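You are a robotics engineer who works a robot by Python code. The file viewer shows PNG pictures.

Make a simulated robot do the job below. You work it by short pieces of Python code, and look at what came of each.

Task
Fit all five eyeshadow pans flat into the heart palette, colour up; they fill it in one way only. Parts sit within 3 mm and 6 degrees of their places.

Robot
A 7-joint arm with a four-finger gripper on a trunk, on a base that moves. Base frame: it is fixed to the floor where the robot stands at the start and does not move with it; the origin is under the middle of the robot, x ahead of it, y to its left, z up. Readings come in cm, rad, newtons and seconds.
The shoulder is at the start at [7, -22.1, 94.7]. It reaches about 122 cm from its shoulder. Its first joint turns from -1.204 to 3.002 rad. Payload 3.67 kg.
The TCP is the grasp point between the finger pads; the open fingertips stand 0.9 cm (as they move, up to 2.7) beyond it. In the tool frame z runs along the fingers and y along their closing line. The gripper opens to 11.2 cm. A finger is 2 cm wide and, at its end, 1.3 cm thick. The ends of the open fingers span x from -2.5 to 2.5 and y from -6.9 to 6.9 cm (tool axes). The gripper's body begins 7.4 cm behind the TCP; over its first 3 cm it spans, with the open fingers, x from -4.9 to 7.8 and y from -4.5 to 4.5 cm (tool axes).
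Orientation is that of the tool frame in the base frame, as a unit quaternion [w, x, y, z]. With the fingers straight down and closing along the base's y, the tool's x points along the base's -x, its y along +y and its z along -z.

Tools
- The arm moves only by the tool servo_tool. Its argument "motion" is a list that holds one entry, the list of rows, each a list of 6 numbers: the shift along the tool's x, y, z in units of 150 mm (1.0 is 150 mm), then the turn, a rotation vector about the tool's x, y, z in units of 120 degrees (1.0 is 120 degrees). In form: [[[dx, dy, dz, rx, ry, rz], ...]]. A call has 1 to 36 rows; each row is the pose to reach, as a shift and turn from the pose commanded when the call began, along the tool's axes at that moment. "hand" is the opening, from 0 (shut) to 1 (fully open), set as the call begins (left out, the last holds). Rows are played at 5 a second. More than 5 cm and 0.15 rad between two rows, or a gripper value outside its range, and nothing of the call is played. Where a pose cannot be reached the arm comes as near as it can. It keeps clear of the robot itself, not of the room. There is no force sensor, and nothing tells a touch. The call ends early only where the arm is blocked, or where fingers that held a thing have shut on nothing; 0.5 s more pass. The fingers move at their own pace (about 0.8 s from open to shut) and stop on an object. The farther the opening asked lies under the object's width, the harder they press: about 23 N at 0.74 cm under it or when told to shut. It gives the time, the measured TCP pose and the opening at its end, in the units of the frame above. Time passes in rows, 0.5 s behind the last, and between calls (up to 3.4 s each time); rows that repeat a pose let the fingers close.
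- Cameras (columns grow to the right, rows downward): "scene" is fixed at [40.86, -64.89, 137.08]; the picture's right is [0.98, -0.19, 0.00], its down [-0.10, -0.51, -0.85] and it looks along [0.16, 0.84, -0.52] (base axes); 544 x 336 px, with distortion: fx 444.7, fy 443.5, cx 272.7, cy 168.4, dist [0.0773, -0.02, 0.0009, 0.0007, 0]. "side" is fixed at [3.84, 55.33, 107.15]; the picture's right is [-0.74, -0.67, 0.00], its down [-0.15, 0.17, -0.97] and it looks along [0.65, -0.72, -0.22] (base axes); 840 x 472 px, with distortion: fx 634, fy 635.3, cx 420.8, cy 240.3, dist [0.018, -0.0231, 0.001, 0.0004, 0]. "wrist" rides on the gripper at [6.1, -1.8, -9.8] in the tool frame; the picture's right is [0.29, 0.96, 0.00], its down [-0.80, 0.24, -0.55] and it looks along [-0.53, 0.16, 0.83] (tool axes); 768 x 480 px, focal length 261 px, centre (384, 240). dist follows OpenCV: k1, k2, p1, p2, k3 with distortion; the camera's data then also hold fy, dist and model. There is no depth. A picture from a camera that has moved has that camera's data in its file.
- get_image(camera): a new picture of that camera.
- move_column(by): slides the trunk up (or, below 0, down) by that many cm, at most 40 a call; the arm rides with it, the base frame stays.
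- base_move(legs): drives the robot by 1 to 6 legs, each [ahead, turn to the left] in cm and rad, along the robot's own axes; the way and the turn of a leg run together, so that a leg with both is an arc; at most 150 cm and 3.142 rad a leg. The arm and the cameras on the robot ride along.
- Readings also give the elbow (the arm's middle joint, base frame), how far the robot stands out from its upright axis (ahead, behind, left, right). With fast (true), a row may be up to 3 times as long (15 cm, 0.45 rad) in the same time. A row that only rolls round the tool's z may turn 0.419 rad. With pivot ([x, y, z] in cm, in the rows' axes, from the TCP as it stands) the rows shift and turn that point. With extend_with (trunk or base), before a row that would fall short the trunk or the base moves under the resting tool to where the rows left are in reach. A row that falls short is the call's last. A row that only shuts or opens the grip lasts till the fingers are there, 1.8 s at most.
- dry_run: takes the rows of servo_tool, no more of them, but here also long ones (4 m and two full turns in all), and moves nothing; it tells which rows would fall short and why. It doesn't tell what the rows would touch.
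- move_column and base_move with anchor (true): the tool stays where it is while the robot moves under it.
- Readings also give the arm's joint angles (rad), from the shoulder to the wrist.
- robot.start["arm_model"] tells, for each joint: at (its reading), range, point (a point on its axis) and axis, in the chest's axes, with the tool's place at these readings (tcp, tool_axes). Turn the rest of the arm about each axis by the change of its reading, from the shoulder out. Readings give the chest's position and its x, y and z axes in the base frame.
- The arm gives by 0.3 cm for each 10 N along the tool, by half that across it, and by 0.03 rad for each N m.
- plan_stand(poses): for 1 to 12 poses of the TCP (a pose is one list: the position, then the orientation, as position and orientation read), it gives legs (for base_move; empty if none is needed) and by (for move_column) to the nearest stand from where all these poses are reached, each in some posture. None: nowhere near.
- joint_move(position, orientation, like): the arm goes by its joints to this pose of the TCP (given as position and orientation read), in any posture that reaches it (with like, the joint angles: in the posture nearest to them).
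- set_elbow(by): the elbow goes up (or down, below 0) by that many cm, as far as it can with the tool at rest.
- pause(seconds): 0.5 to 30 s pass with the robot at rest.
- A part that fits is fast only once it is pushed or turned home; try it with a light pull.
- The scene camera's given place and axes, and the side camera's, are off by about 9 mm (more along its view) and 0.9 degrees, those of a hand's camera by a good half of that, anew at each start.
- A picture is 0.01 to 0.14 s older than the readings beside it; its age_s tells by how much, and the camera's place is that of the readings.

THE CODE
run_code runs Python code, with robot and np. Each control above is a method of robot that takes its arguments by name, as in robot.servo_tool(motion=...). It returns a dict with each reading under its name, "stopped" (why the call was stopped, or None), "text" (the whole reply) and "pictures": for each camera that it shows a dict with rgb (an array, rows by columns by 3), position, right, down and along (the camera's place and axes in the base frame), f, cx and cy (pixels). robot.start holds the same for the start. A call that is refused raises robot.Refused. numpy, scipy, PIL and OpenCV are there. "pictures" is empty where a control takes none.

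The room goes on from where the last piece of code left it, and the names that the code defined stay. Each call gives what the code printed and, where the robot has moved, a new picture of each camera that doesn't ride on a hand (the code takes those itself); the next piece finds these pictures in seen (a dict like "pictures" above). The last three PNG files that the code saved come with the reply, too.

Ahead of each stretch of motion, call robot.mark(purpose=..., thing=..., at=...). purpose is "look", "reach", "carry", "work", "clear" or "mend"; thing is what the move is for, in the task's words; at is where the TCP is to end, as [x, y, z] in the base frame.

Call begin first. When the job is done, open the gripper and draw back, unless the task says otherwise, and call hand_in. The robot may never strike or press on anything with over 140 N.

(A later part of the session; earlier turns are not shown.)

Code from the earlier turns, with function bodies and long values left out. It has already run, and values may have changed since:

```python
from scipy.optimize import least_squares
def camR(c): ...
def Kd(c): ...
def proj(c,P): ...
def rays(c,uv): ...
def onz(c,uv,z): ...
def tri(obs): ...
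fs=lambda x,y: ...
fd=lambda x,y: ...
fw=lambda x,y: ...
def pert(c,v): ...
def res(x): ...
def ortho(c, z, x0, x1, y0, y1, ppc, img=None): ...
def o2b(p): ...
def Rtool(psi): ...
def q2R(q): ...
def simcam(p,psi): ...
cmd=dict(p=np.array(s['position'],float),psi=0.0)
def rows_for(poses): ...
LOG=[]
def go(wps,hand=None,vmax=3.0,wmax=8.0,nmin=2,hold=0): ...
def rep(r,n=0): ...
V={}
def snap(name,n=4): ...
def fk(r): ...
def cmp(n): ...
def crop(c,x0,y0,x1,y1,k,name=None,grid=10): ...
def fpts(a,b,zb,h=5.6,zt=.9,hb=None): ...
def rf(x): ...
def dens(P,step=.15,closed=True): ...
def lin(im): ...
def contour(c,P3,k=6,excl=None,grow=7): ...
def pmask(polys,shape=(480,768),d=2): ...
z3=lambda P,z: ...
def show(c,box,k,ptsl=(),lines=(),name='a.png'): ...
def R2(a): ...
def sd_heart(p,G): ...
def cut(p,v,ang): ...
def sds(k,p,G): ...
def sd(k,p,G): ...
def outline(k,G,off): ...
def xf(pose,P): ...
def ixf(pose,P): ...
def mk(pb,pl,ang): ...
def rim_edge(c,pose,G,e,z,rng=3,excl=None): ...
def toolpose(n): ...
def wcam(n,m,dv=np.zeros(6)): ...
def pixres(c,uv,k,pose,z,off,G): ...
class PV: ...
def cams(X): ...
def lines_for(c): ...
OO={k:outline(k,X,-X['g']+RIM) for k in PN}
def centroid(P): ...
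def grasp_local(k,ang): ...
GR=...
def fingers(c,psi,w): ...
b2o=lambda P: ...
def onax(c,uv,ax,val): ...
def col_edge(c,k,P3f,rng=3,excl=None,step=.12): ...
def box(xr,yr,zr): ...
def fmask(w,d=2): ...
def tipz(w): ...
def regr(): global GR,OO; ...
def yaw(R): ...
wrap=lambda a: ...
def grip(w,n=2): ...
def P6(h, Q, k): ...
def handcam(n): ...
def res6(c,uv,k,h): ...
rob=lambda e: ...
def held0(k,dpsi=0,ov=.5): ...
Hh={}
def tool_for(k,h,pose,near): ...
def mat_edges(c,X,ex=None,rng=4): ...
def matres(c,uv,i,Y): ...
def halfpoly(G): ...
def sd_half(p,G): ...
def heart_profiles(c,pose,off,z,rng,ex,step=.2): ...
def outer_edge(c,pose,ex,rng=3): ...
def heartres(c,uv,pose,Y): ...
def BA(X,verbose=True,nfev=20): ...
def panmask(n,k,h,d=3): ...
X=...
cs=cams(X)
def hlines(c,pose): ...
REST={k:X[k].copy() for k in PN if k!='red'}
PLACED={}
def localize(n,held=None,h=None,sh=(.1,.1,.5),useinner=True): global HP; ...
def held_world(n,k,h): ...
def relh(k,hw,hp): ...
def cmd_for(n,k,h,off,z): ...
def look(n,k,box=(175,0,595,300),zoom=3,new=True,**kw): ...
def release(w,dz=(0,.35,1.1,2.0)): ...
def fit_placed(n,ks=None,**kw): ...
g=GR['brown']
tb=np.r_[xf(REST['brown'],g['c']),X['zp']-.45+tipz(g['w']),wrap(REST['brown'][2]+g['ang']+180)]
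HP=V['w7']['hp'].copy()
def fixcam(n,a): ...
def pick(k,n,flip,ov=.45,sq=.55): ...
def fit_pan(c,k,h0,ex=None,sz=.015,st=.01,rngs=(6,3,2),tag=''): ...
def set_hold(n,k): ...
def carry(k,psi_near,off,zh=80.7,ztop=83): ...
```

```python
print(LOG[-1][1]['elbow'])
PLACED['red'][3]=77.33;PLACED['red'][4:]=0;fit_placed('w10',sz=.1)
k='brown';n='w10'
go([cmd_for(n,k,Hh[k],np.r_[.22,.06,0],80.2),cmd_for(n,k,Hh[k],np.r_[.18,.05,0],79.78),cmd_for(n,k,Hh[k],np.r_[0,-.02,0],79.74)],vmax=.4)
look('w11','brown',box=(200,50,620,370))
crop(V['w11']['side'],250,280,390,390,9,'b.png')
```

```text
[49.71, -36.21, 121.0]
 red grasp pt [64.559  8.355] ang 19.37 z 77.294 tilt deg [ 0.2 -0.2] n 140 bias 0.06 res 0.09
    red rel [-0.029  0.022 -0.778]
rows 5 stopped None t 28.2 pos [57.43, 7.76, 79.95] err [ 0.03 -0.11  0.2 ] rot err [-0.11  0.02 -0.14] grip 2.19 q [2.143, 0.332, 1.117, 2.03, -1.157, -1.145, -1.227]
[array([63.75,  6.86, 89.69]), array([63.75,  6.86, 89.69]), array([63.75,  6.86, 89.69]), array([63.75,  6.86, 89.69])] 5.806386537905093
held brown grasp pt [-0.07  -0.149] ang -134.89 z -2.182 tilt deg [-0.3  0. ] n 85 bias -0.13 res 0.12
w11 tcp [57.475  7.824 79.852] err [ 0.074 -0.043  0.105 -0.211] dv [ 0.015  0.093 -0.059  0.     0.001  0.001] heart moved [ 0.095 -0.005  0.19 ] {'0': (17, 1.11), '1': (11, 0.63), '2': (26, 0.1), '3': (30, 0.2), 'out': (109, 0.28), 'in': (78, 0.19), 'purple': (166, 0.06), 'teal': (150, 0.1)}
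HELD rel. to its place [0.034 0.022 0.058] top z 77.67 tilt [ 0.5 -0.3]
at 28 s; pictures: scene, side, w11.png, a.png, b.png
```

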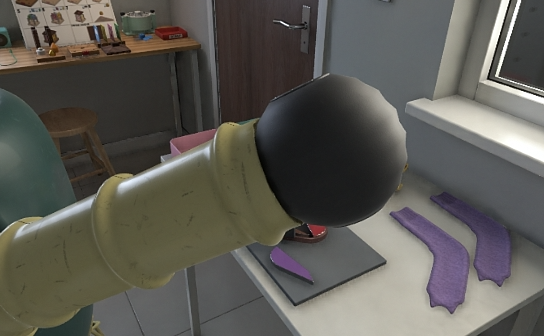

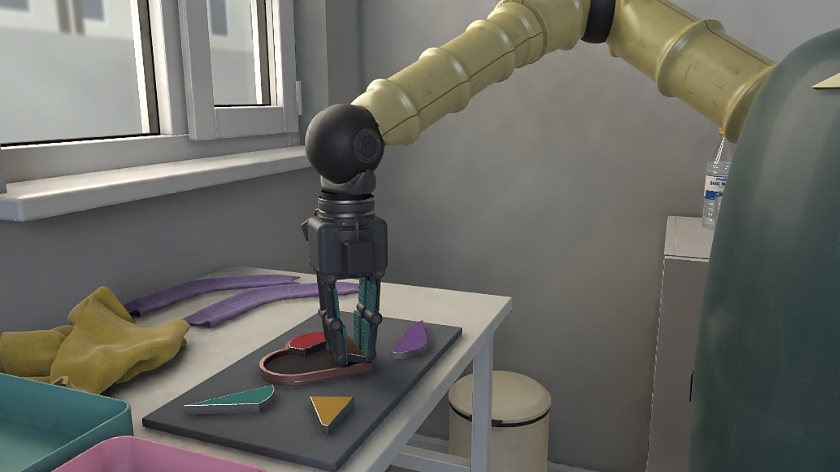

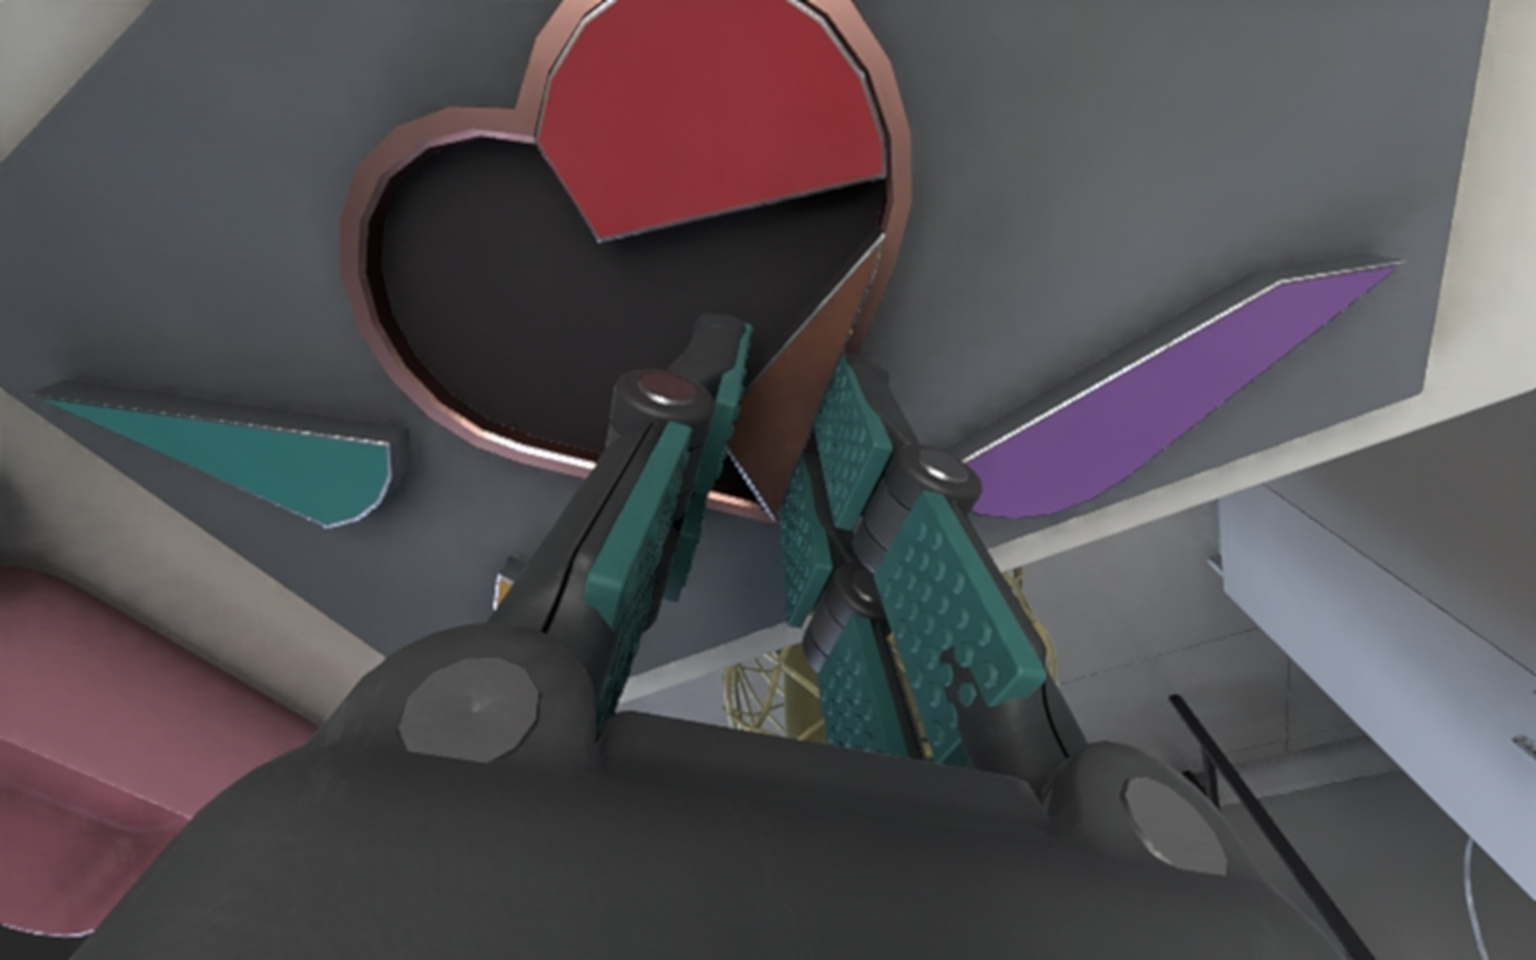

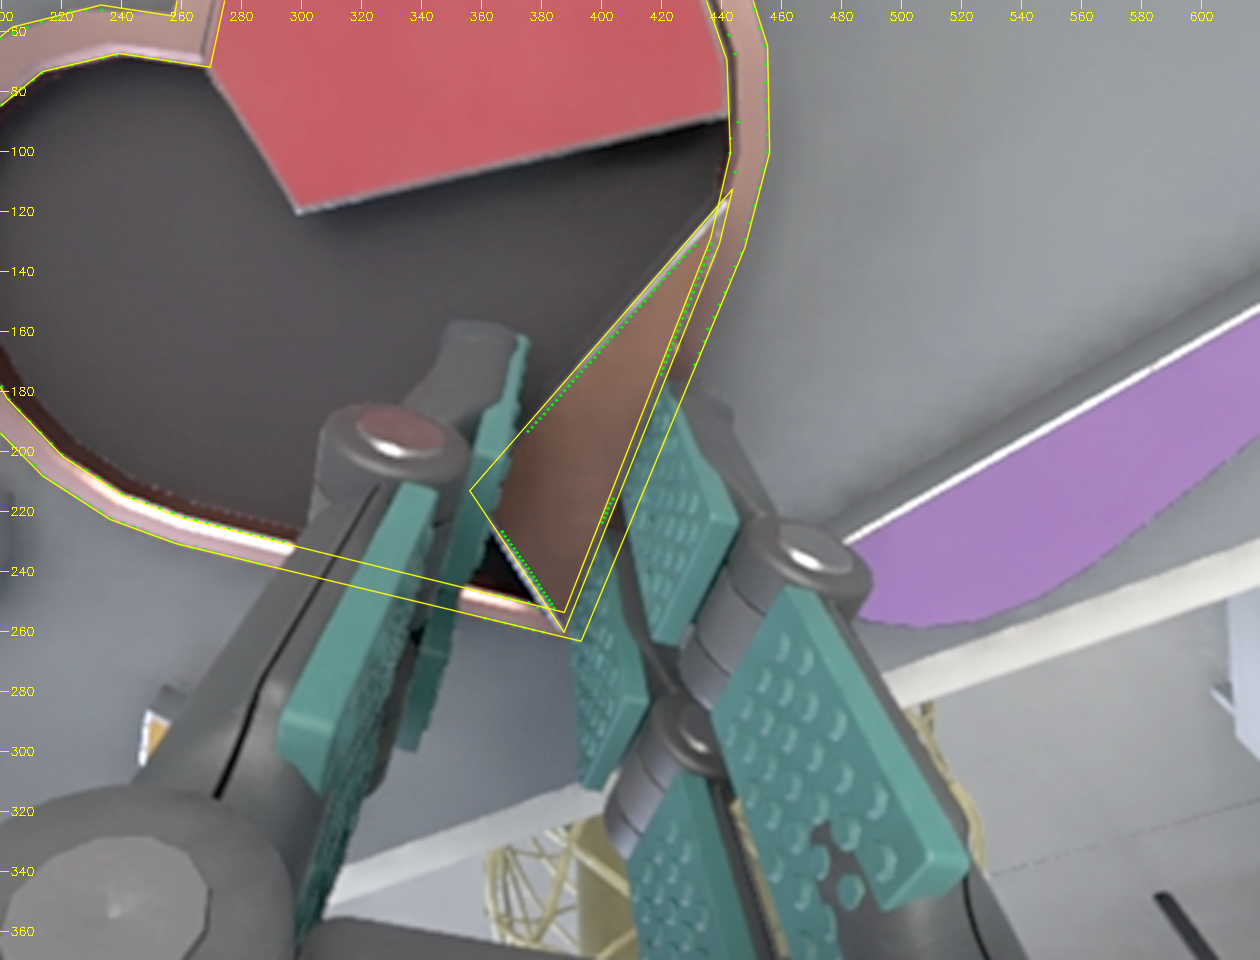

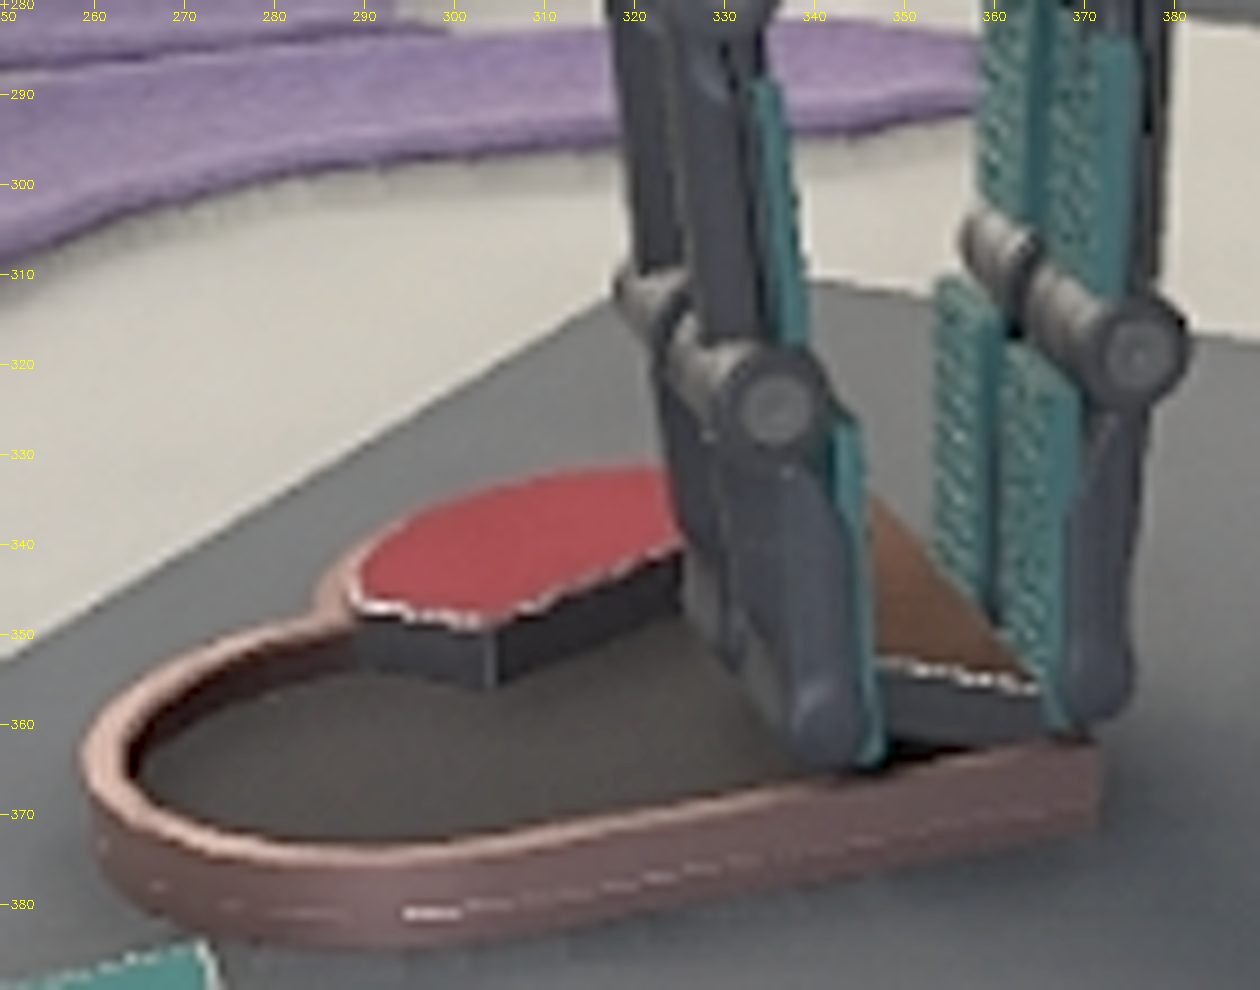

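```python
HP=V['w11']['hp'].copy()
robot.mark(purpose='clear',thing='brown eyeshadow pan',at=[float(a) for a in cmd['p']+[0,0,2]])
release(3.0)
PLACED['brown']=np.r_[HP,77.32,0,0]
look('w12',None);fit_placed('w12',sz=.05,st=.02)
g=GR['purple'];tb=np.r_[xf(REST['purple'],g['c']),X['zp']-.45+tipz(g['w']),wrap(REST['purple'][2]+g['ang'])];print(tb,g)
robot.mark(purpose='reach',thing='purple eyeshadow pan',at=[float(a) for a in tb[:3]])
go([(tb[0]+.2,tb[1]+.7,82,tb[3]),(tb[0],tb[1]+.05,80.5,tb[3])],hand=4.6/11.2,vmax=2.5)
look('w13',None)
```

```text
rows 4 stopped None t 29.7 pos [57.45, 7.58, 81.86] err [ 0.05 -0.29  0.11] rot err [ 0.    0.   -0.14] grip 2.95 q [2.159, 0.342, 1.138, 2.025, -1.134, -1.171, -1.239]
[array([63.75,  6.84, 91.48]), array([63.75,  6.84, 91.48]), array([63.75,  6.84, 91.48]), array([63.75,  6.84, 91.48])] 9.18424660011574
w12 tcp [57.437  7.765 81.656] err [ 0.035 -0.101 -0.091 -0.201] dv [-0.003  0.061 -0.058 -0.     0.001 -0.   ] heart moved [ 0.093 -0.013  0.263] {'0': (18, 0.75), '1': (20, 0.29), '2': (30, 0.2), '3': (30, 0.15), 'out': (124, 0.3), 'in': (78, 0.21), 'purple': (158, 0.06), 'teal': (150, 0.11)}
 red grasp pt [64.554  8.374] ang 19.45 z 77.286 tilt deg [ 0.7 -0.7] n 133 bias 0.03 res 0.07
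    red rel [-0.033  0.032 -0.782]
 brown grasp pt [57.613  7.906] ang 20.35 z 77.304 tilt deg [ 0.3 -0.2] n 136 bias -0.18 res 0.09
    brown rel [0.038 0.008 0.12 ]
[ 55.07179274  -0.67012526  79.04830785 119.55593994] {'c': array([7.03370338, 4.28435847]), 'w': np.float64(3.6528505498247945), 'pen': np.float64(0.08), 'sg': 1, 'ang': np.float64(27.706962603917756), 'com': array([-1.4474568 , -0.34234523]), 'flat': (np.float64(-5.757081215533782), np.float64(3.67992536466652))}
rows 8 stopped None t 31.6 pos [55.02, -0.98, 80.63] err [-0.05 -0.36  0.13] rot err [-0.14  0.21  0.03] grip 4.56 q [2.272, 0.464, 0.988, 2.169, -1.124, -1.079, -0.684]
[array([59.63, -5.17, 90.39]), array([59.63, -5.17, 90.39]), array([59.63, -5.17, 90.39]), array([59.63, -5.17, 90.39])] 2.5159532335069446
w13 tcp [55.137 -0.784 80.565] err [ 0.065 -0.164  0.065 -0.021] dv [ 0.174 -0.015 -0.09   0.     0.001  0.001] heart moved [ 0.096 -0.034  0.42 ] {'0': (6, 1.86), '1': (46, 0.09), '2': (7, 0.21), '3': (33, 0.2), 'out': (103, 0.27), 'in': (63, 0.16), 'purple': (191, 0.1), 'teal': (97, 0.06)}
at 32 s; pictures: scene, side, w12.png, w13.png, a.png
```

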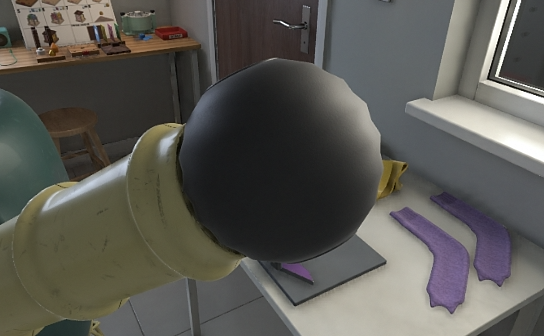

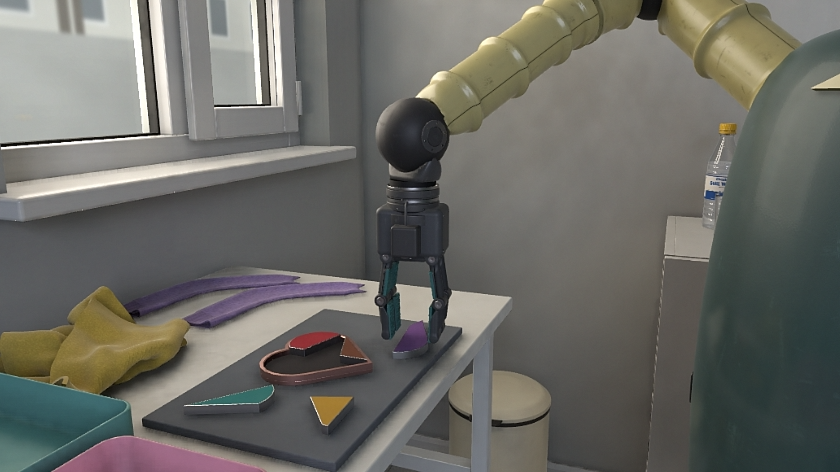

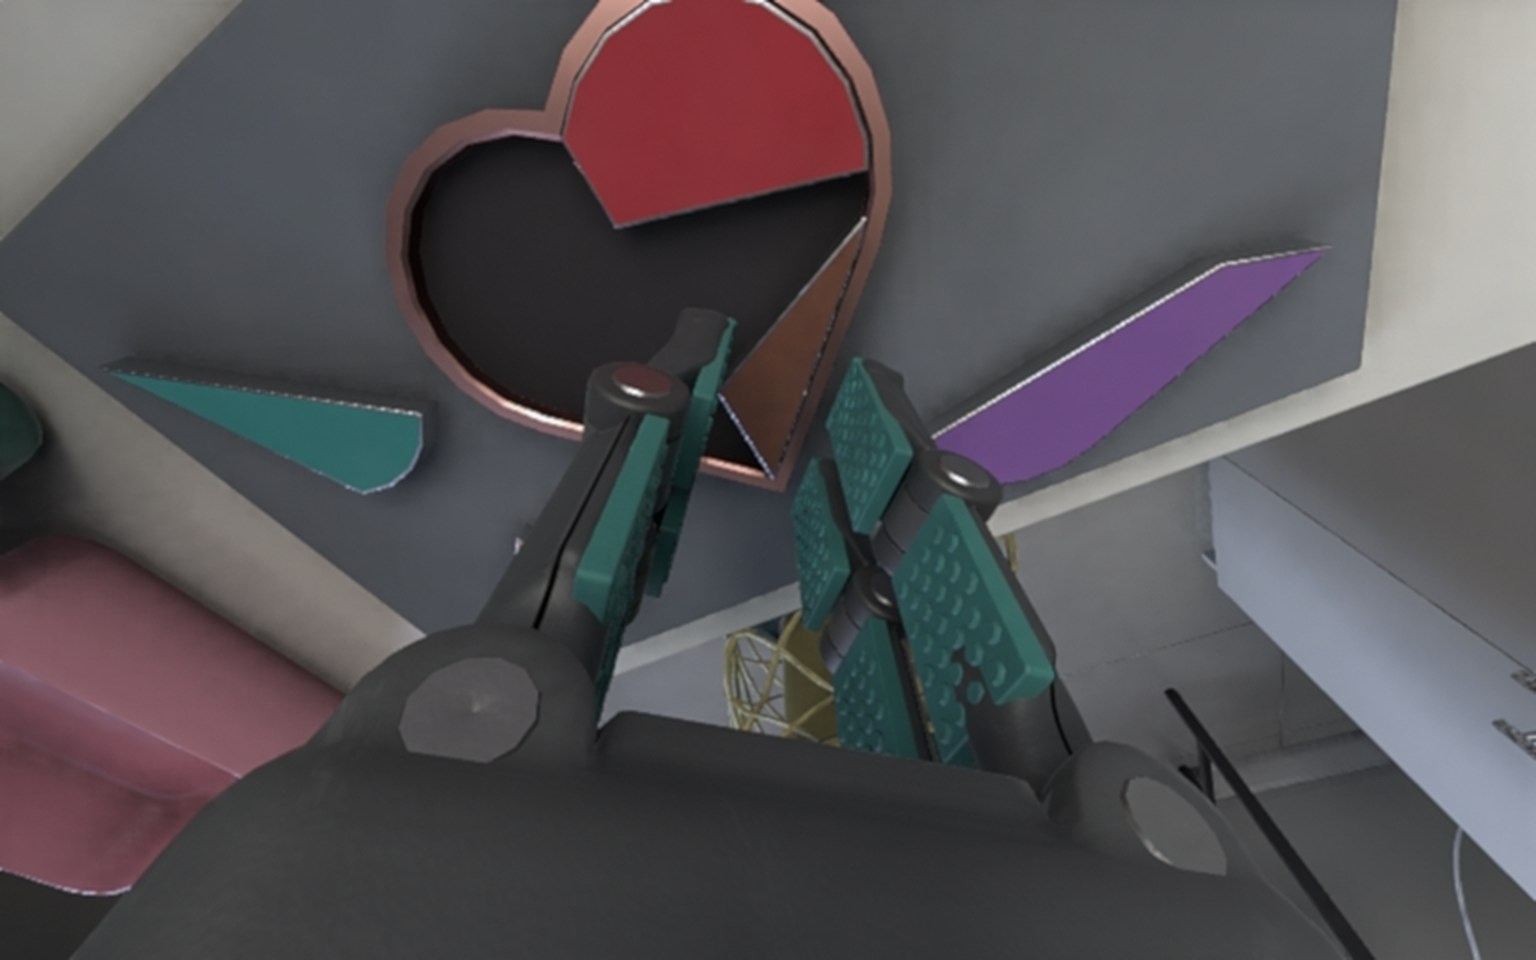

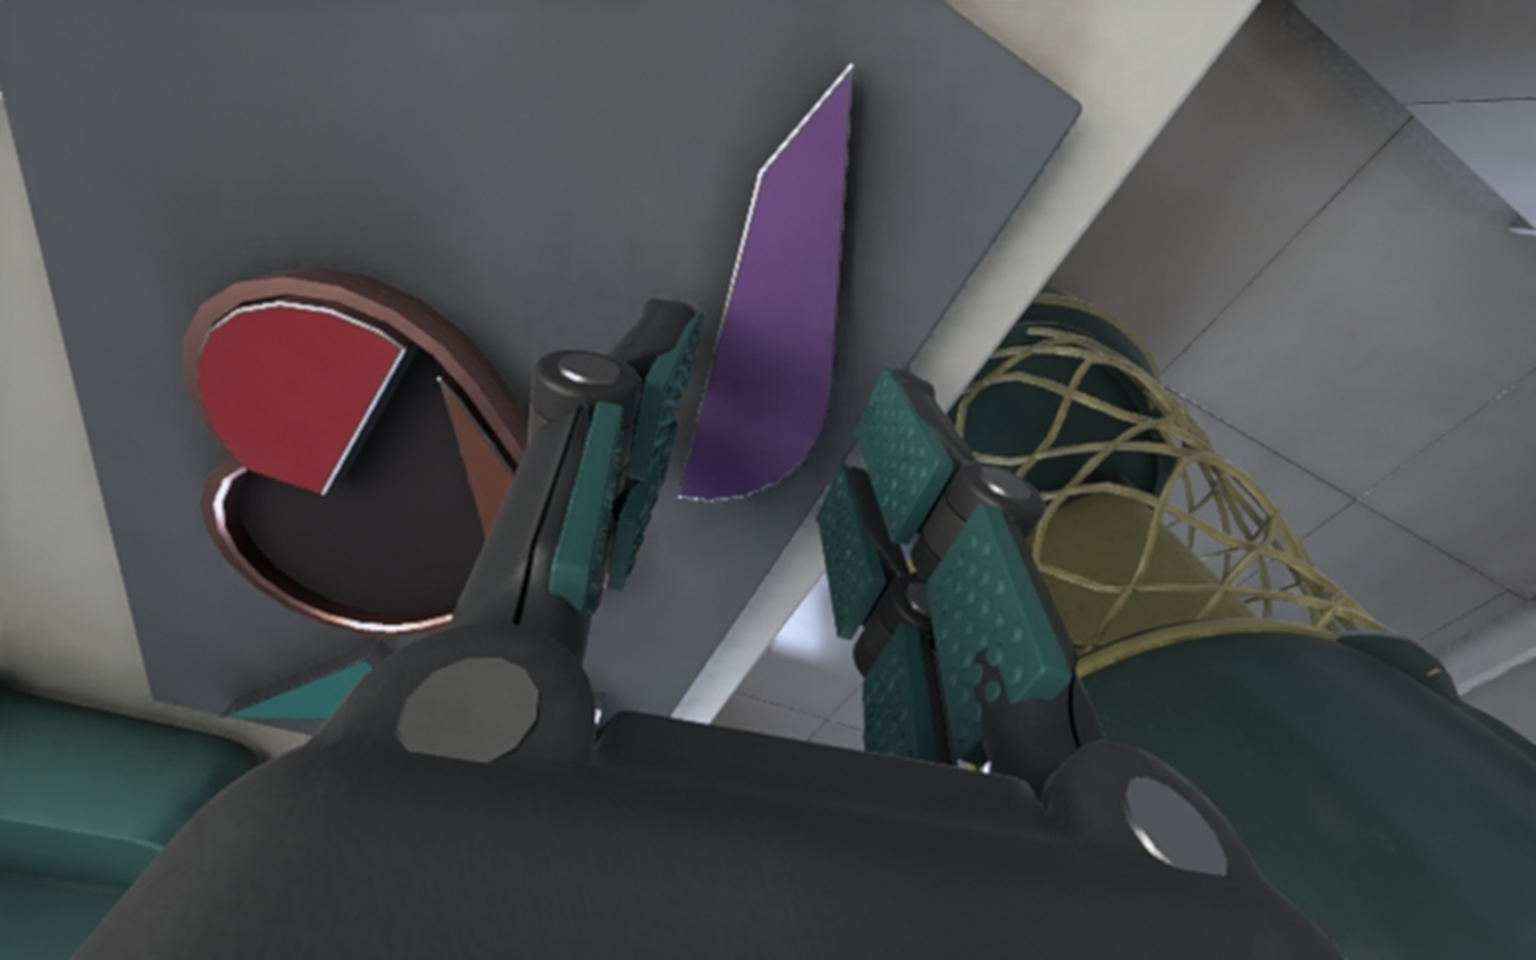

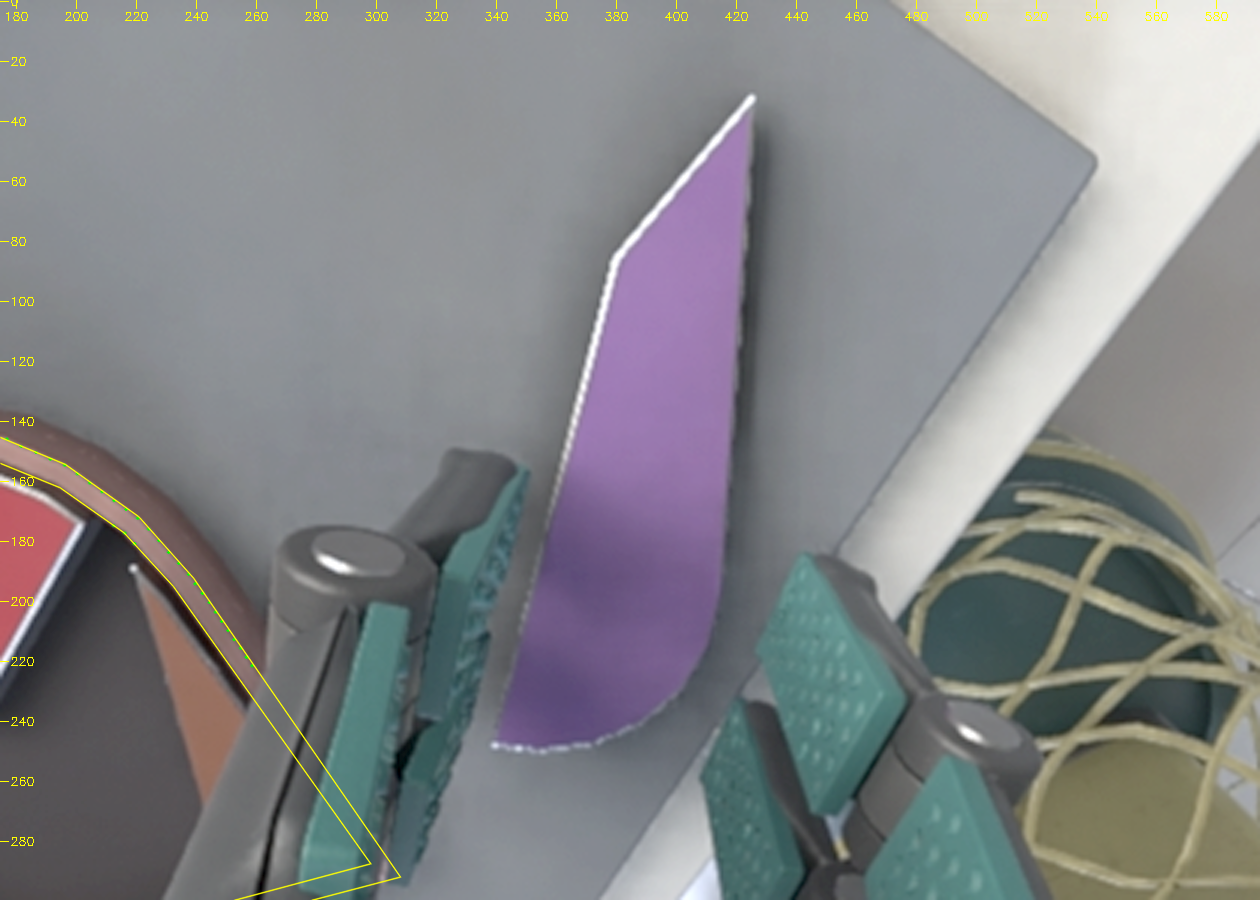

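```python
pick('purple','w13',0,ov=.45,sq=.7)
look('w14','purple',box=(280,10,480,300),zoom=4)
gw=LOG[-1][1]['grip_width']
if abs(gw-(GR['purple']['w']-GR['purple']['pen']))<.2:
    set_hold('w14','purple')
    carry('purple',47.8,(.35,.2),zh=81.0,ztop=82.5)
    look('w15','purple',box=(170,0,520,330),zoom=4)
    crop(V['w15']['side'],230,280,390,400,8,'b.png')
```

```text
purple grasp pt [55.07 -0.67] ang 91.87 z 76.812 tilt deg [-0. -0.] n 229 bias -0.03 res 0.09
target [ 55.10481558  -0.65043398  79.04994943 119.57277584]
rows 4 stopped None t 32.7 pos [55.2, -0.78, 79.08] err [ 0.13 -0.23  0.09] rot err [-0.14  0.21  0.06] grip 4.56 q [2.251, 0.457, 0.977, 2.173, -1.154, -1.061, -0.667]
rows 2 stopped None t 33.6 pos [55.02, -0.8, 79.09] err [-0.05 -0.25  0.1 ] rot err [0.12 0.2  0.06] grip 3.58 q [2.251, 0.457, 0.977, 2.175, -1.155, -1.059, -0.667]
[array([59.64, -5.11, 88.93]), array([59.64, -5.11, 88.93]), array([59.64, -5.11, 88.93]), array([59.64, -5.11, 88.93])] 12.294453486689815
held purple grasp pt [0.044 0.058] ang -27.68 z -2.236 tilt deg [0.1 0. ] n 203 bias -0.01 res 0.09
w14 tcp [55.066 -0.75  79.012] err [ 0.    -0.198  0.027  0.064] dv [ 0.092 -0.056 -0.188 -0.    -0.001  0.002] heart moved [ 0.09  -0.06   0.373] {'0': (5, 2.98), '1': (32, 0.1), '2': (8, 0.24), '3': (27, 0.13), 'out': (104, 0.28), 'in': (61, 0.17), 'teal': (92, 0.06)}
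HELD rel. to its place [ -7.89  -12.897  71.624] top z 76.776 tilt [-0.3  0.1]
 purple grasp pt [0.037 0.052] ang -27.7 z -2.202 tilt deg [-0.  0.] n 199 bias -0.11 res 0.09
[59.92869175 14.59811968 47.86010998]
rows 13 stopped None t 36.6 pos [59.92, 14.61, 81.02] err [-0.01  0.01  0.02] rot err [ 0.1   0.05 -0.06] grip 3.58 q [2.349, 0.073, 0.909, 1.88, -0.827, -0.937, 0.442]
[array([57.24,  8.72, 90.8 ]), array([57.24,  8.72, 90.8 ]), array([57.24,  8.72, 90.8 ]), array([57.24,  8.72, 90.8 ])] 2.010623734085648
held purple grasp pt [0.024 0.071] ang -27.51 z -2.206 tilt deg [-0.1 -0.1] n 184 bias -0.19 res 0.09
w15 tcp [59.96  14.583 81.005] err [ 0.031 -0.015  0.005 -0.07 ] dv [-0.     0.079 -0.043  0.001  0.    -0.001] heart moved [ 0.089 -0.033  0.28 ] {'1': (43, 0.07), '2': (19, 0.68), '3': (24, 0.09), 'out': (44, 0.17), 'in': (43, 0.09), 'yellow': (124, 0.29)}
HELD rel. to its place [0.374 0.201 0.028] top z 78.8 tilt [-0.1 -0.1]
at 37 s; pictures: scene, side, w15.png, a.png, b.png
```

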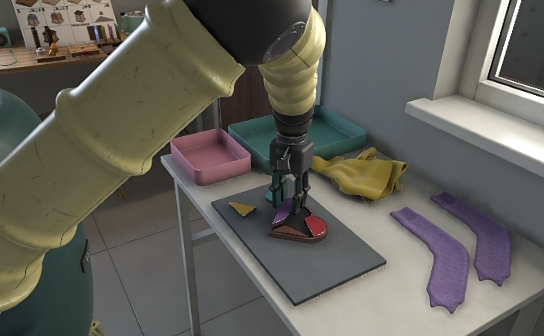

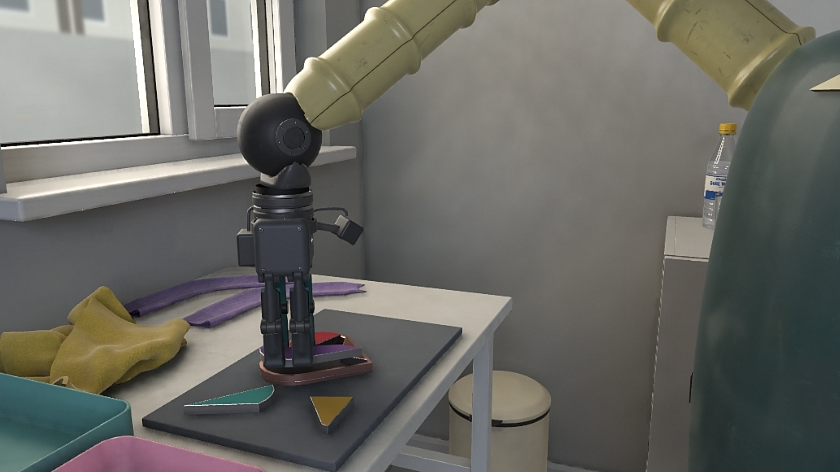

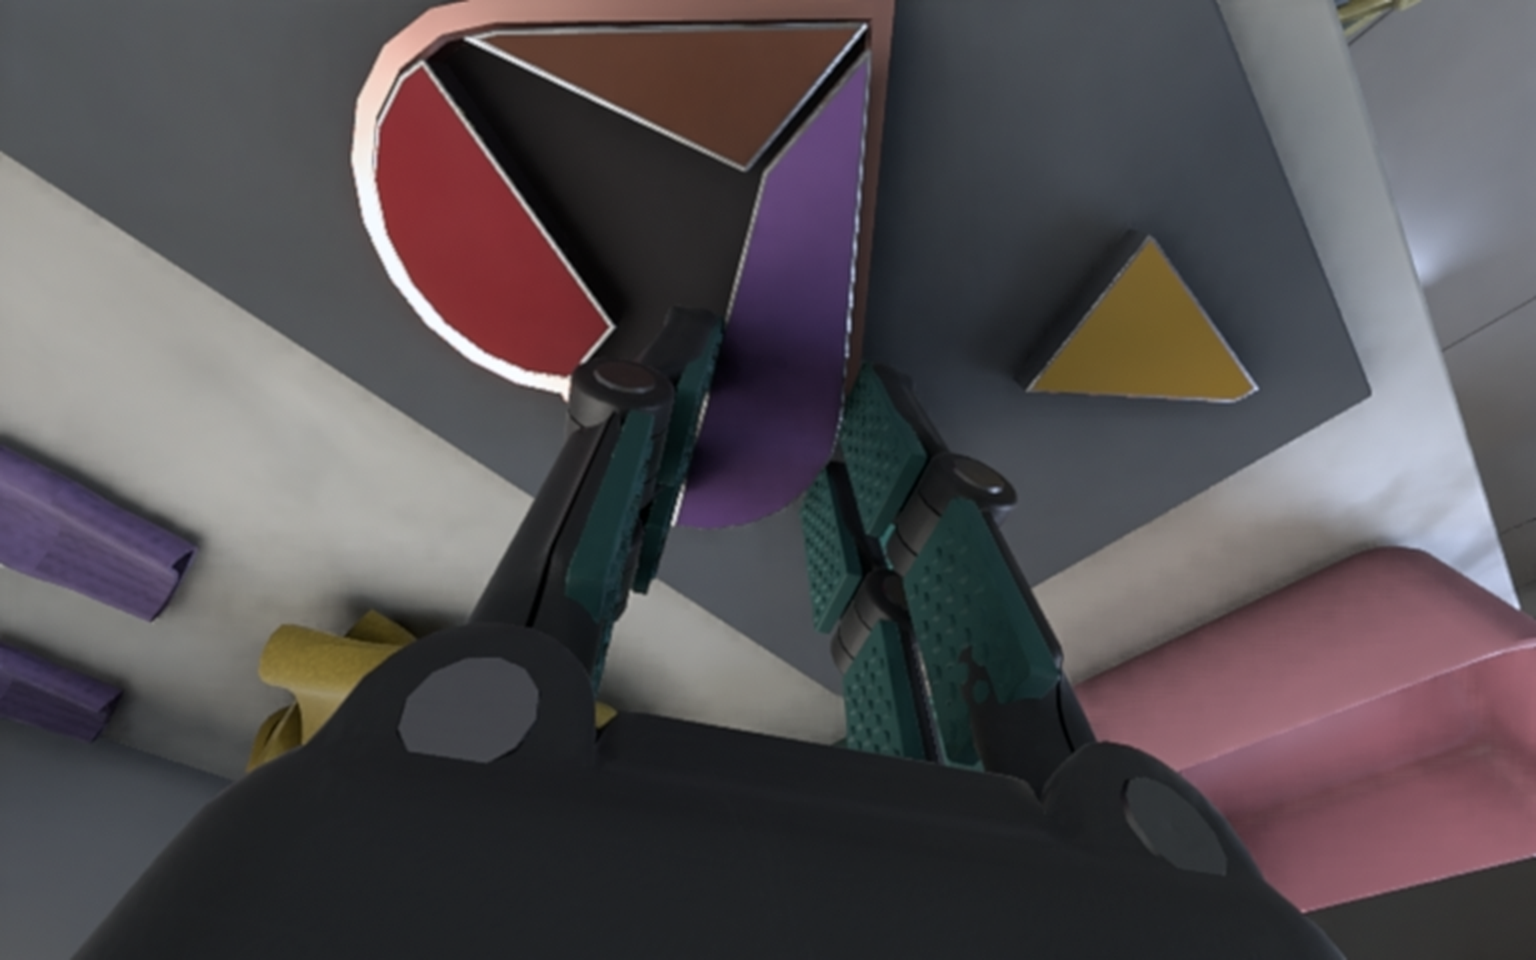

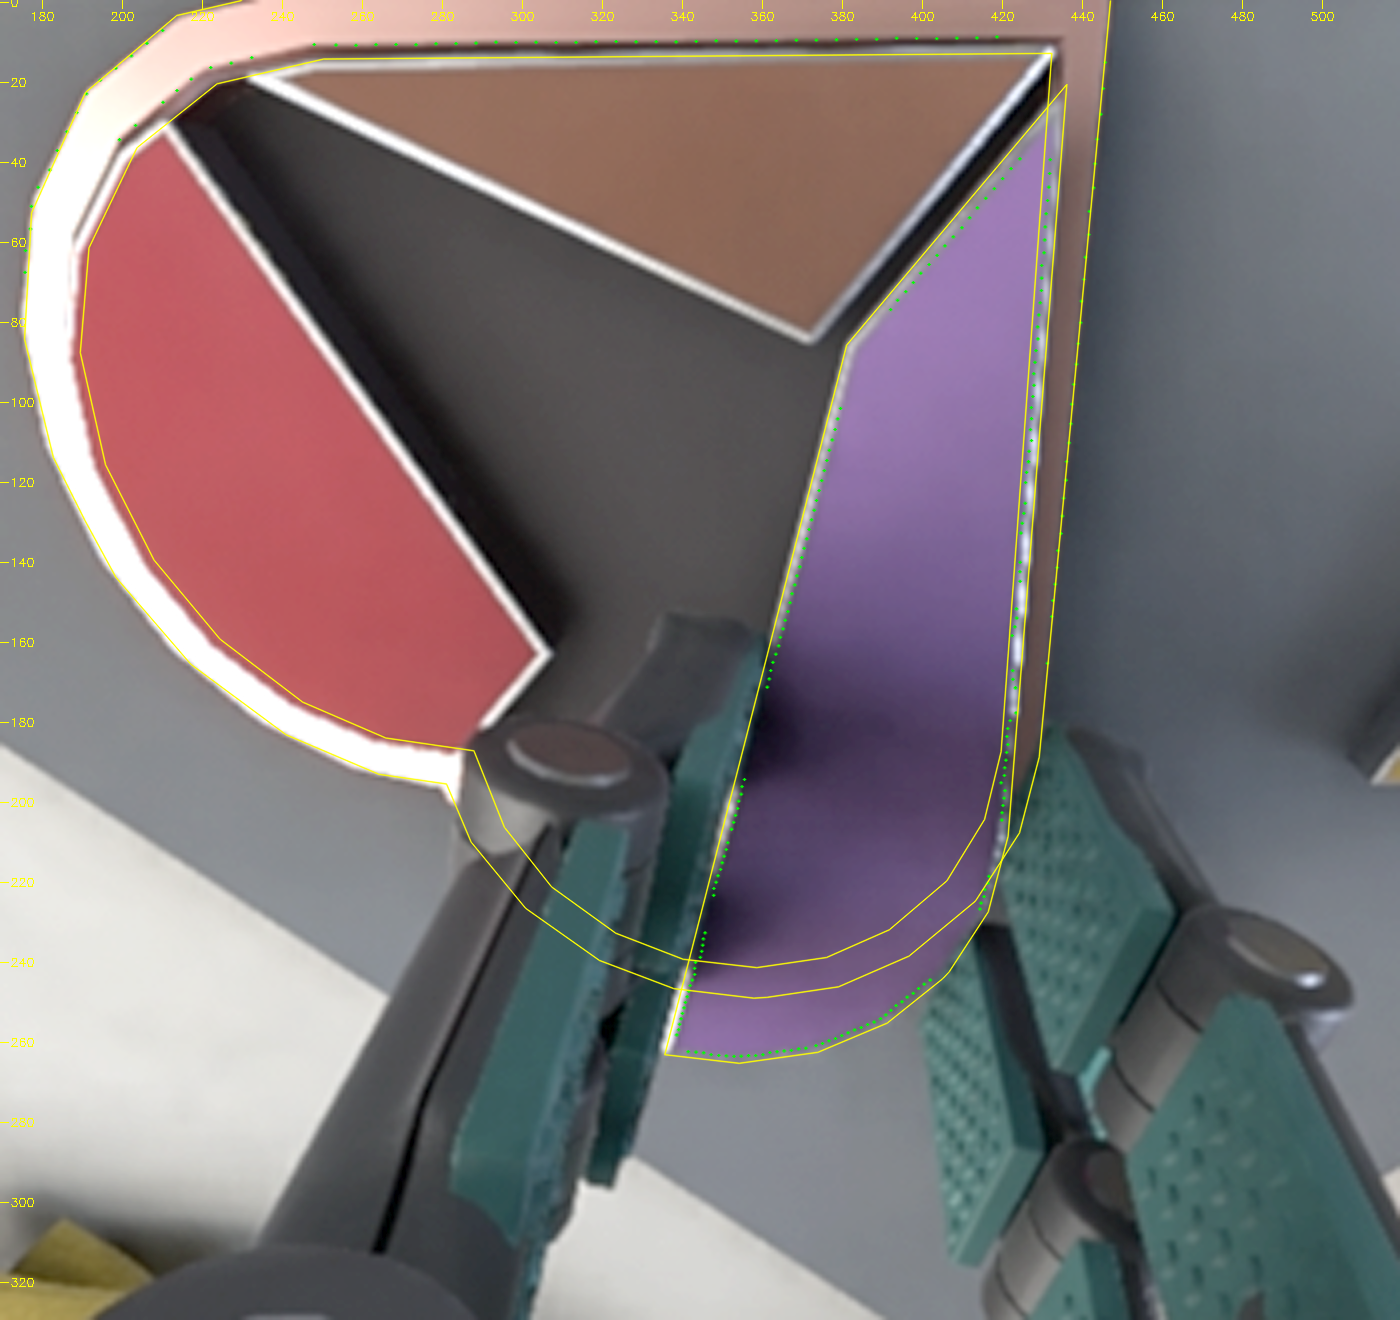

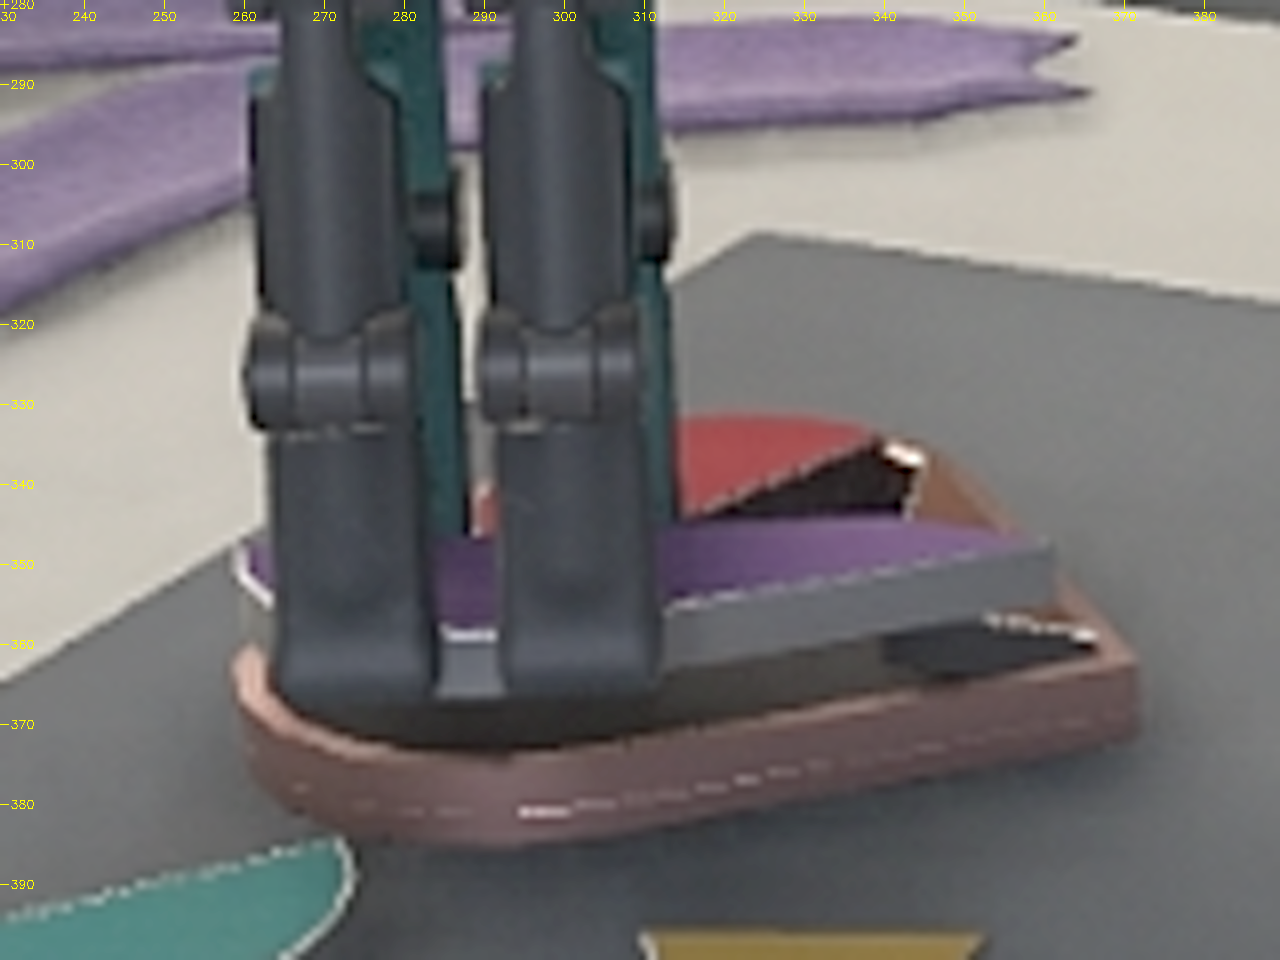

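```python
fit_placed('w15',sz=.02,st=.005)
k='purple';n='w15'
go([cmd_for(n,k,Hh[k],np.r_[.15,.12,0],80.4),cmd_for(n,k,Hh[k],np.r_[-.01,-.02,0],80.3)],vmax=.4)
look('w16',k,box=(170,0,520,330),zoom=4);fit_placed('w16',sz=.02,st=.005)
crop(V['w16']['side'],230,280,390,400,8,'b.png')
```

```text
red grasp pt [64.6    8.357] ang 19.12 z 77.264 tilt deg [ 0.7 -0.7] n 158 bias -0.52 res 0.09
    red rel [ 0.014  0.018 -1.13 ]
 brown grasp pt [57.541  7.901] ang 20.67 z 77.303 tilt deg [ 0.2 -0.1] n 144 bias 0.0 res 0.11
    brown rel [-0.016  0.047  0.423]
rows 5 stopped None t 37.8 pos [59.49, 14.19, 80.09] err [-0.16 -0.07 -0.2 ] rot err [ 0.    0.   -0.04] grip 3.58 q [2.349, 0.073, 0.897, 1.897, -0.836, -0.918, 0.449]
[array([56.84,  8.46, 89.87]), array([56.84,  8.46, 89.87]), array([56.84,  8.46, 89.87]), array([56.84,  8.46, 89.87])] 3.9042534722222224
held purple grasp pt [0.037 0.072] ang -27.5 z -2.209 tilt deg [-0.3 -0.2] n 187 bias -0.2 res 0.11
w16 tcp [59.575 14.164 80.184] err [-0.071 -0.093 -0.111  0.034] dv [ 0.004 -0.074  0.065  0.     0.     0.001] heart moved [ 0.094 -0.03   0.262] {'1': (43, 0.08), '2': (18, 0.64), '3': (25, 0.09), 'out': (83, 0.11), 'in': (41, 0.14), 'yellow': (124, 0.25)}
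HELD rel. to its place [-0.127 -0.054  0.135] top z 77.975 tilt [-0.1 -0.3]
 red grasp pt [64.614  8.364] ang 19.07 z 77.247 tilt deg [ 0.5 -0.7] n 145 bias -0.46 res 0.07
    red rel [ 0.024  0.021 -1.166]
 brown grasp pt [57.548  7.878] ang 20.5 z 77.302 tilt deg [ 0. -0.] n 130 bias -0.02 res 0.15
    brown rel [-0.026  0.021  0.271]
at 38 s; pictures: scene, side, w16.png, a.png, b.png
```

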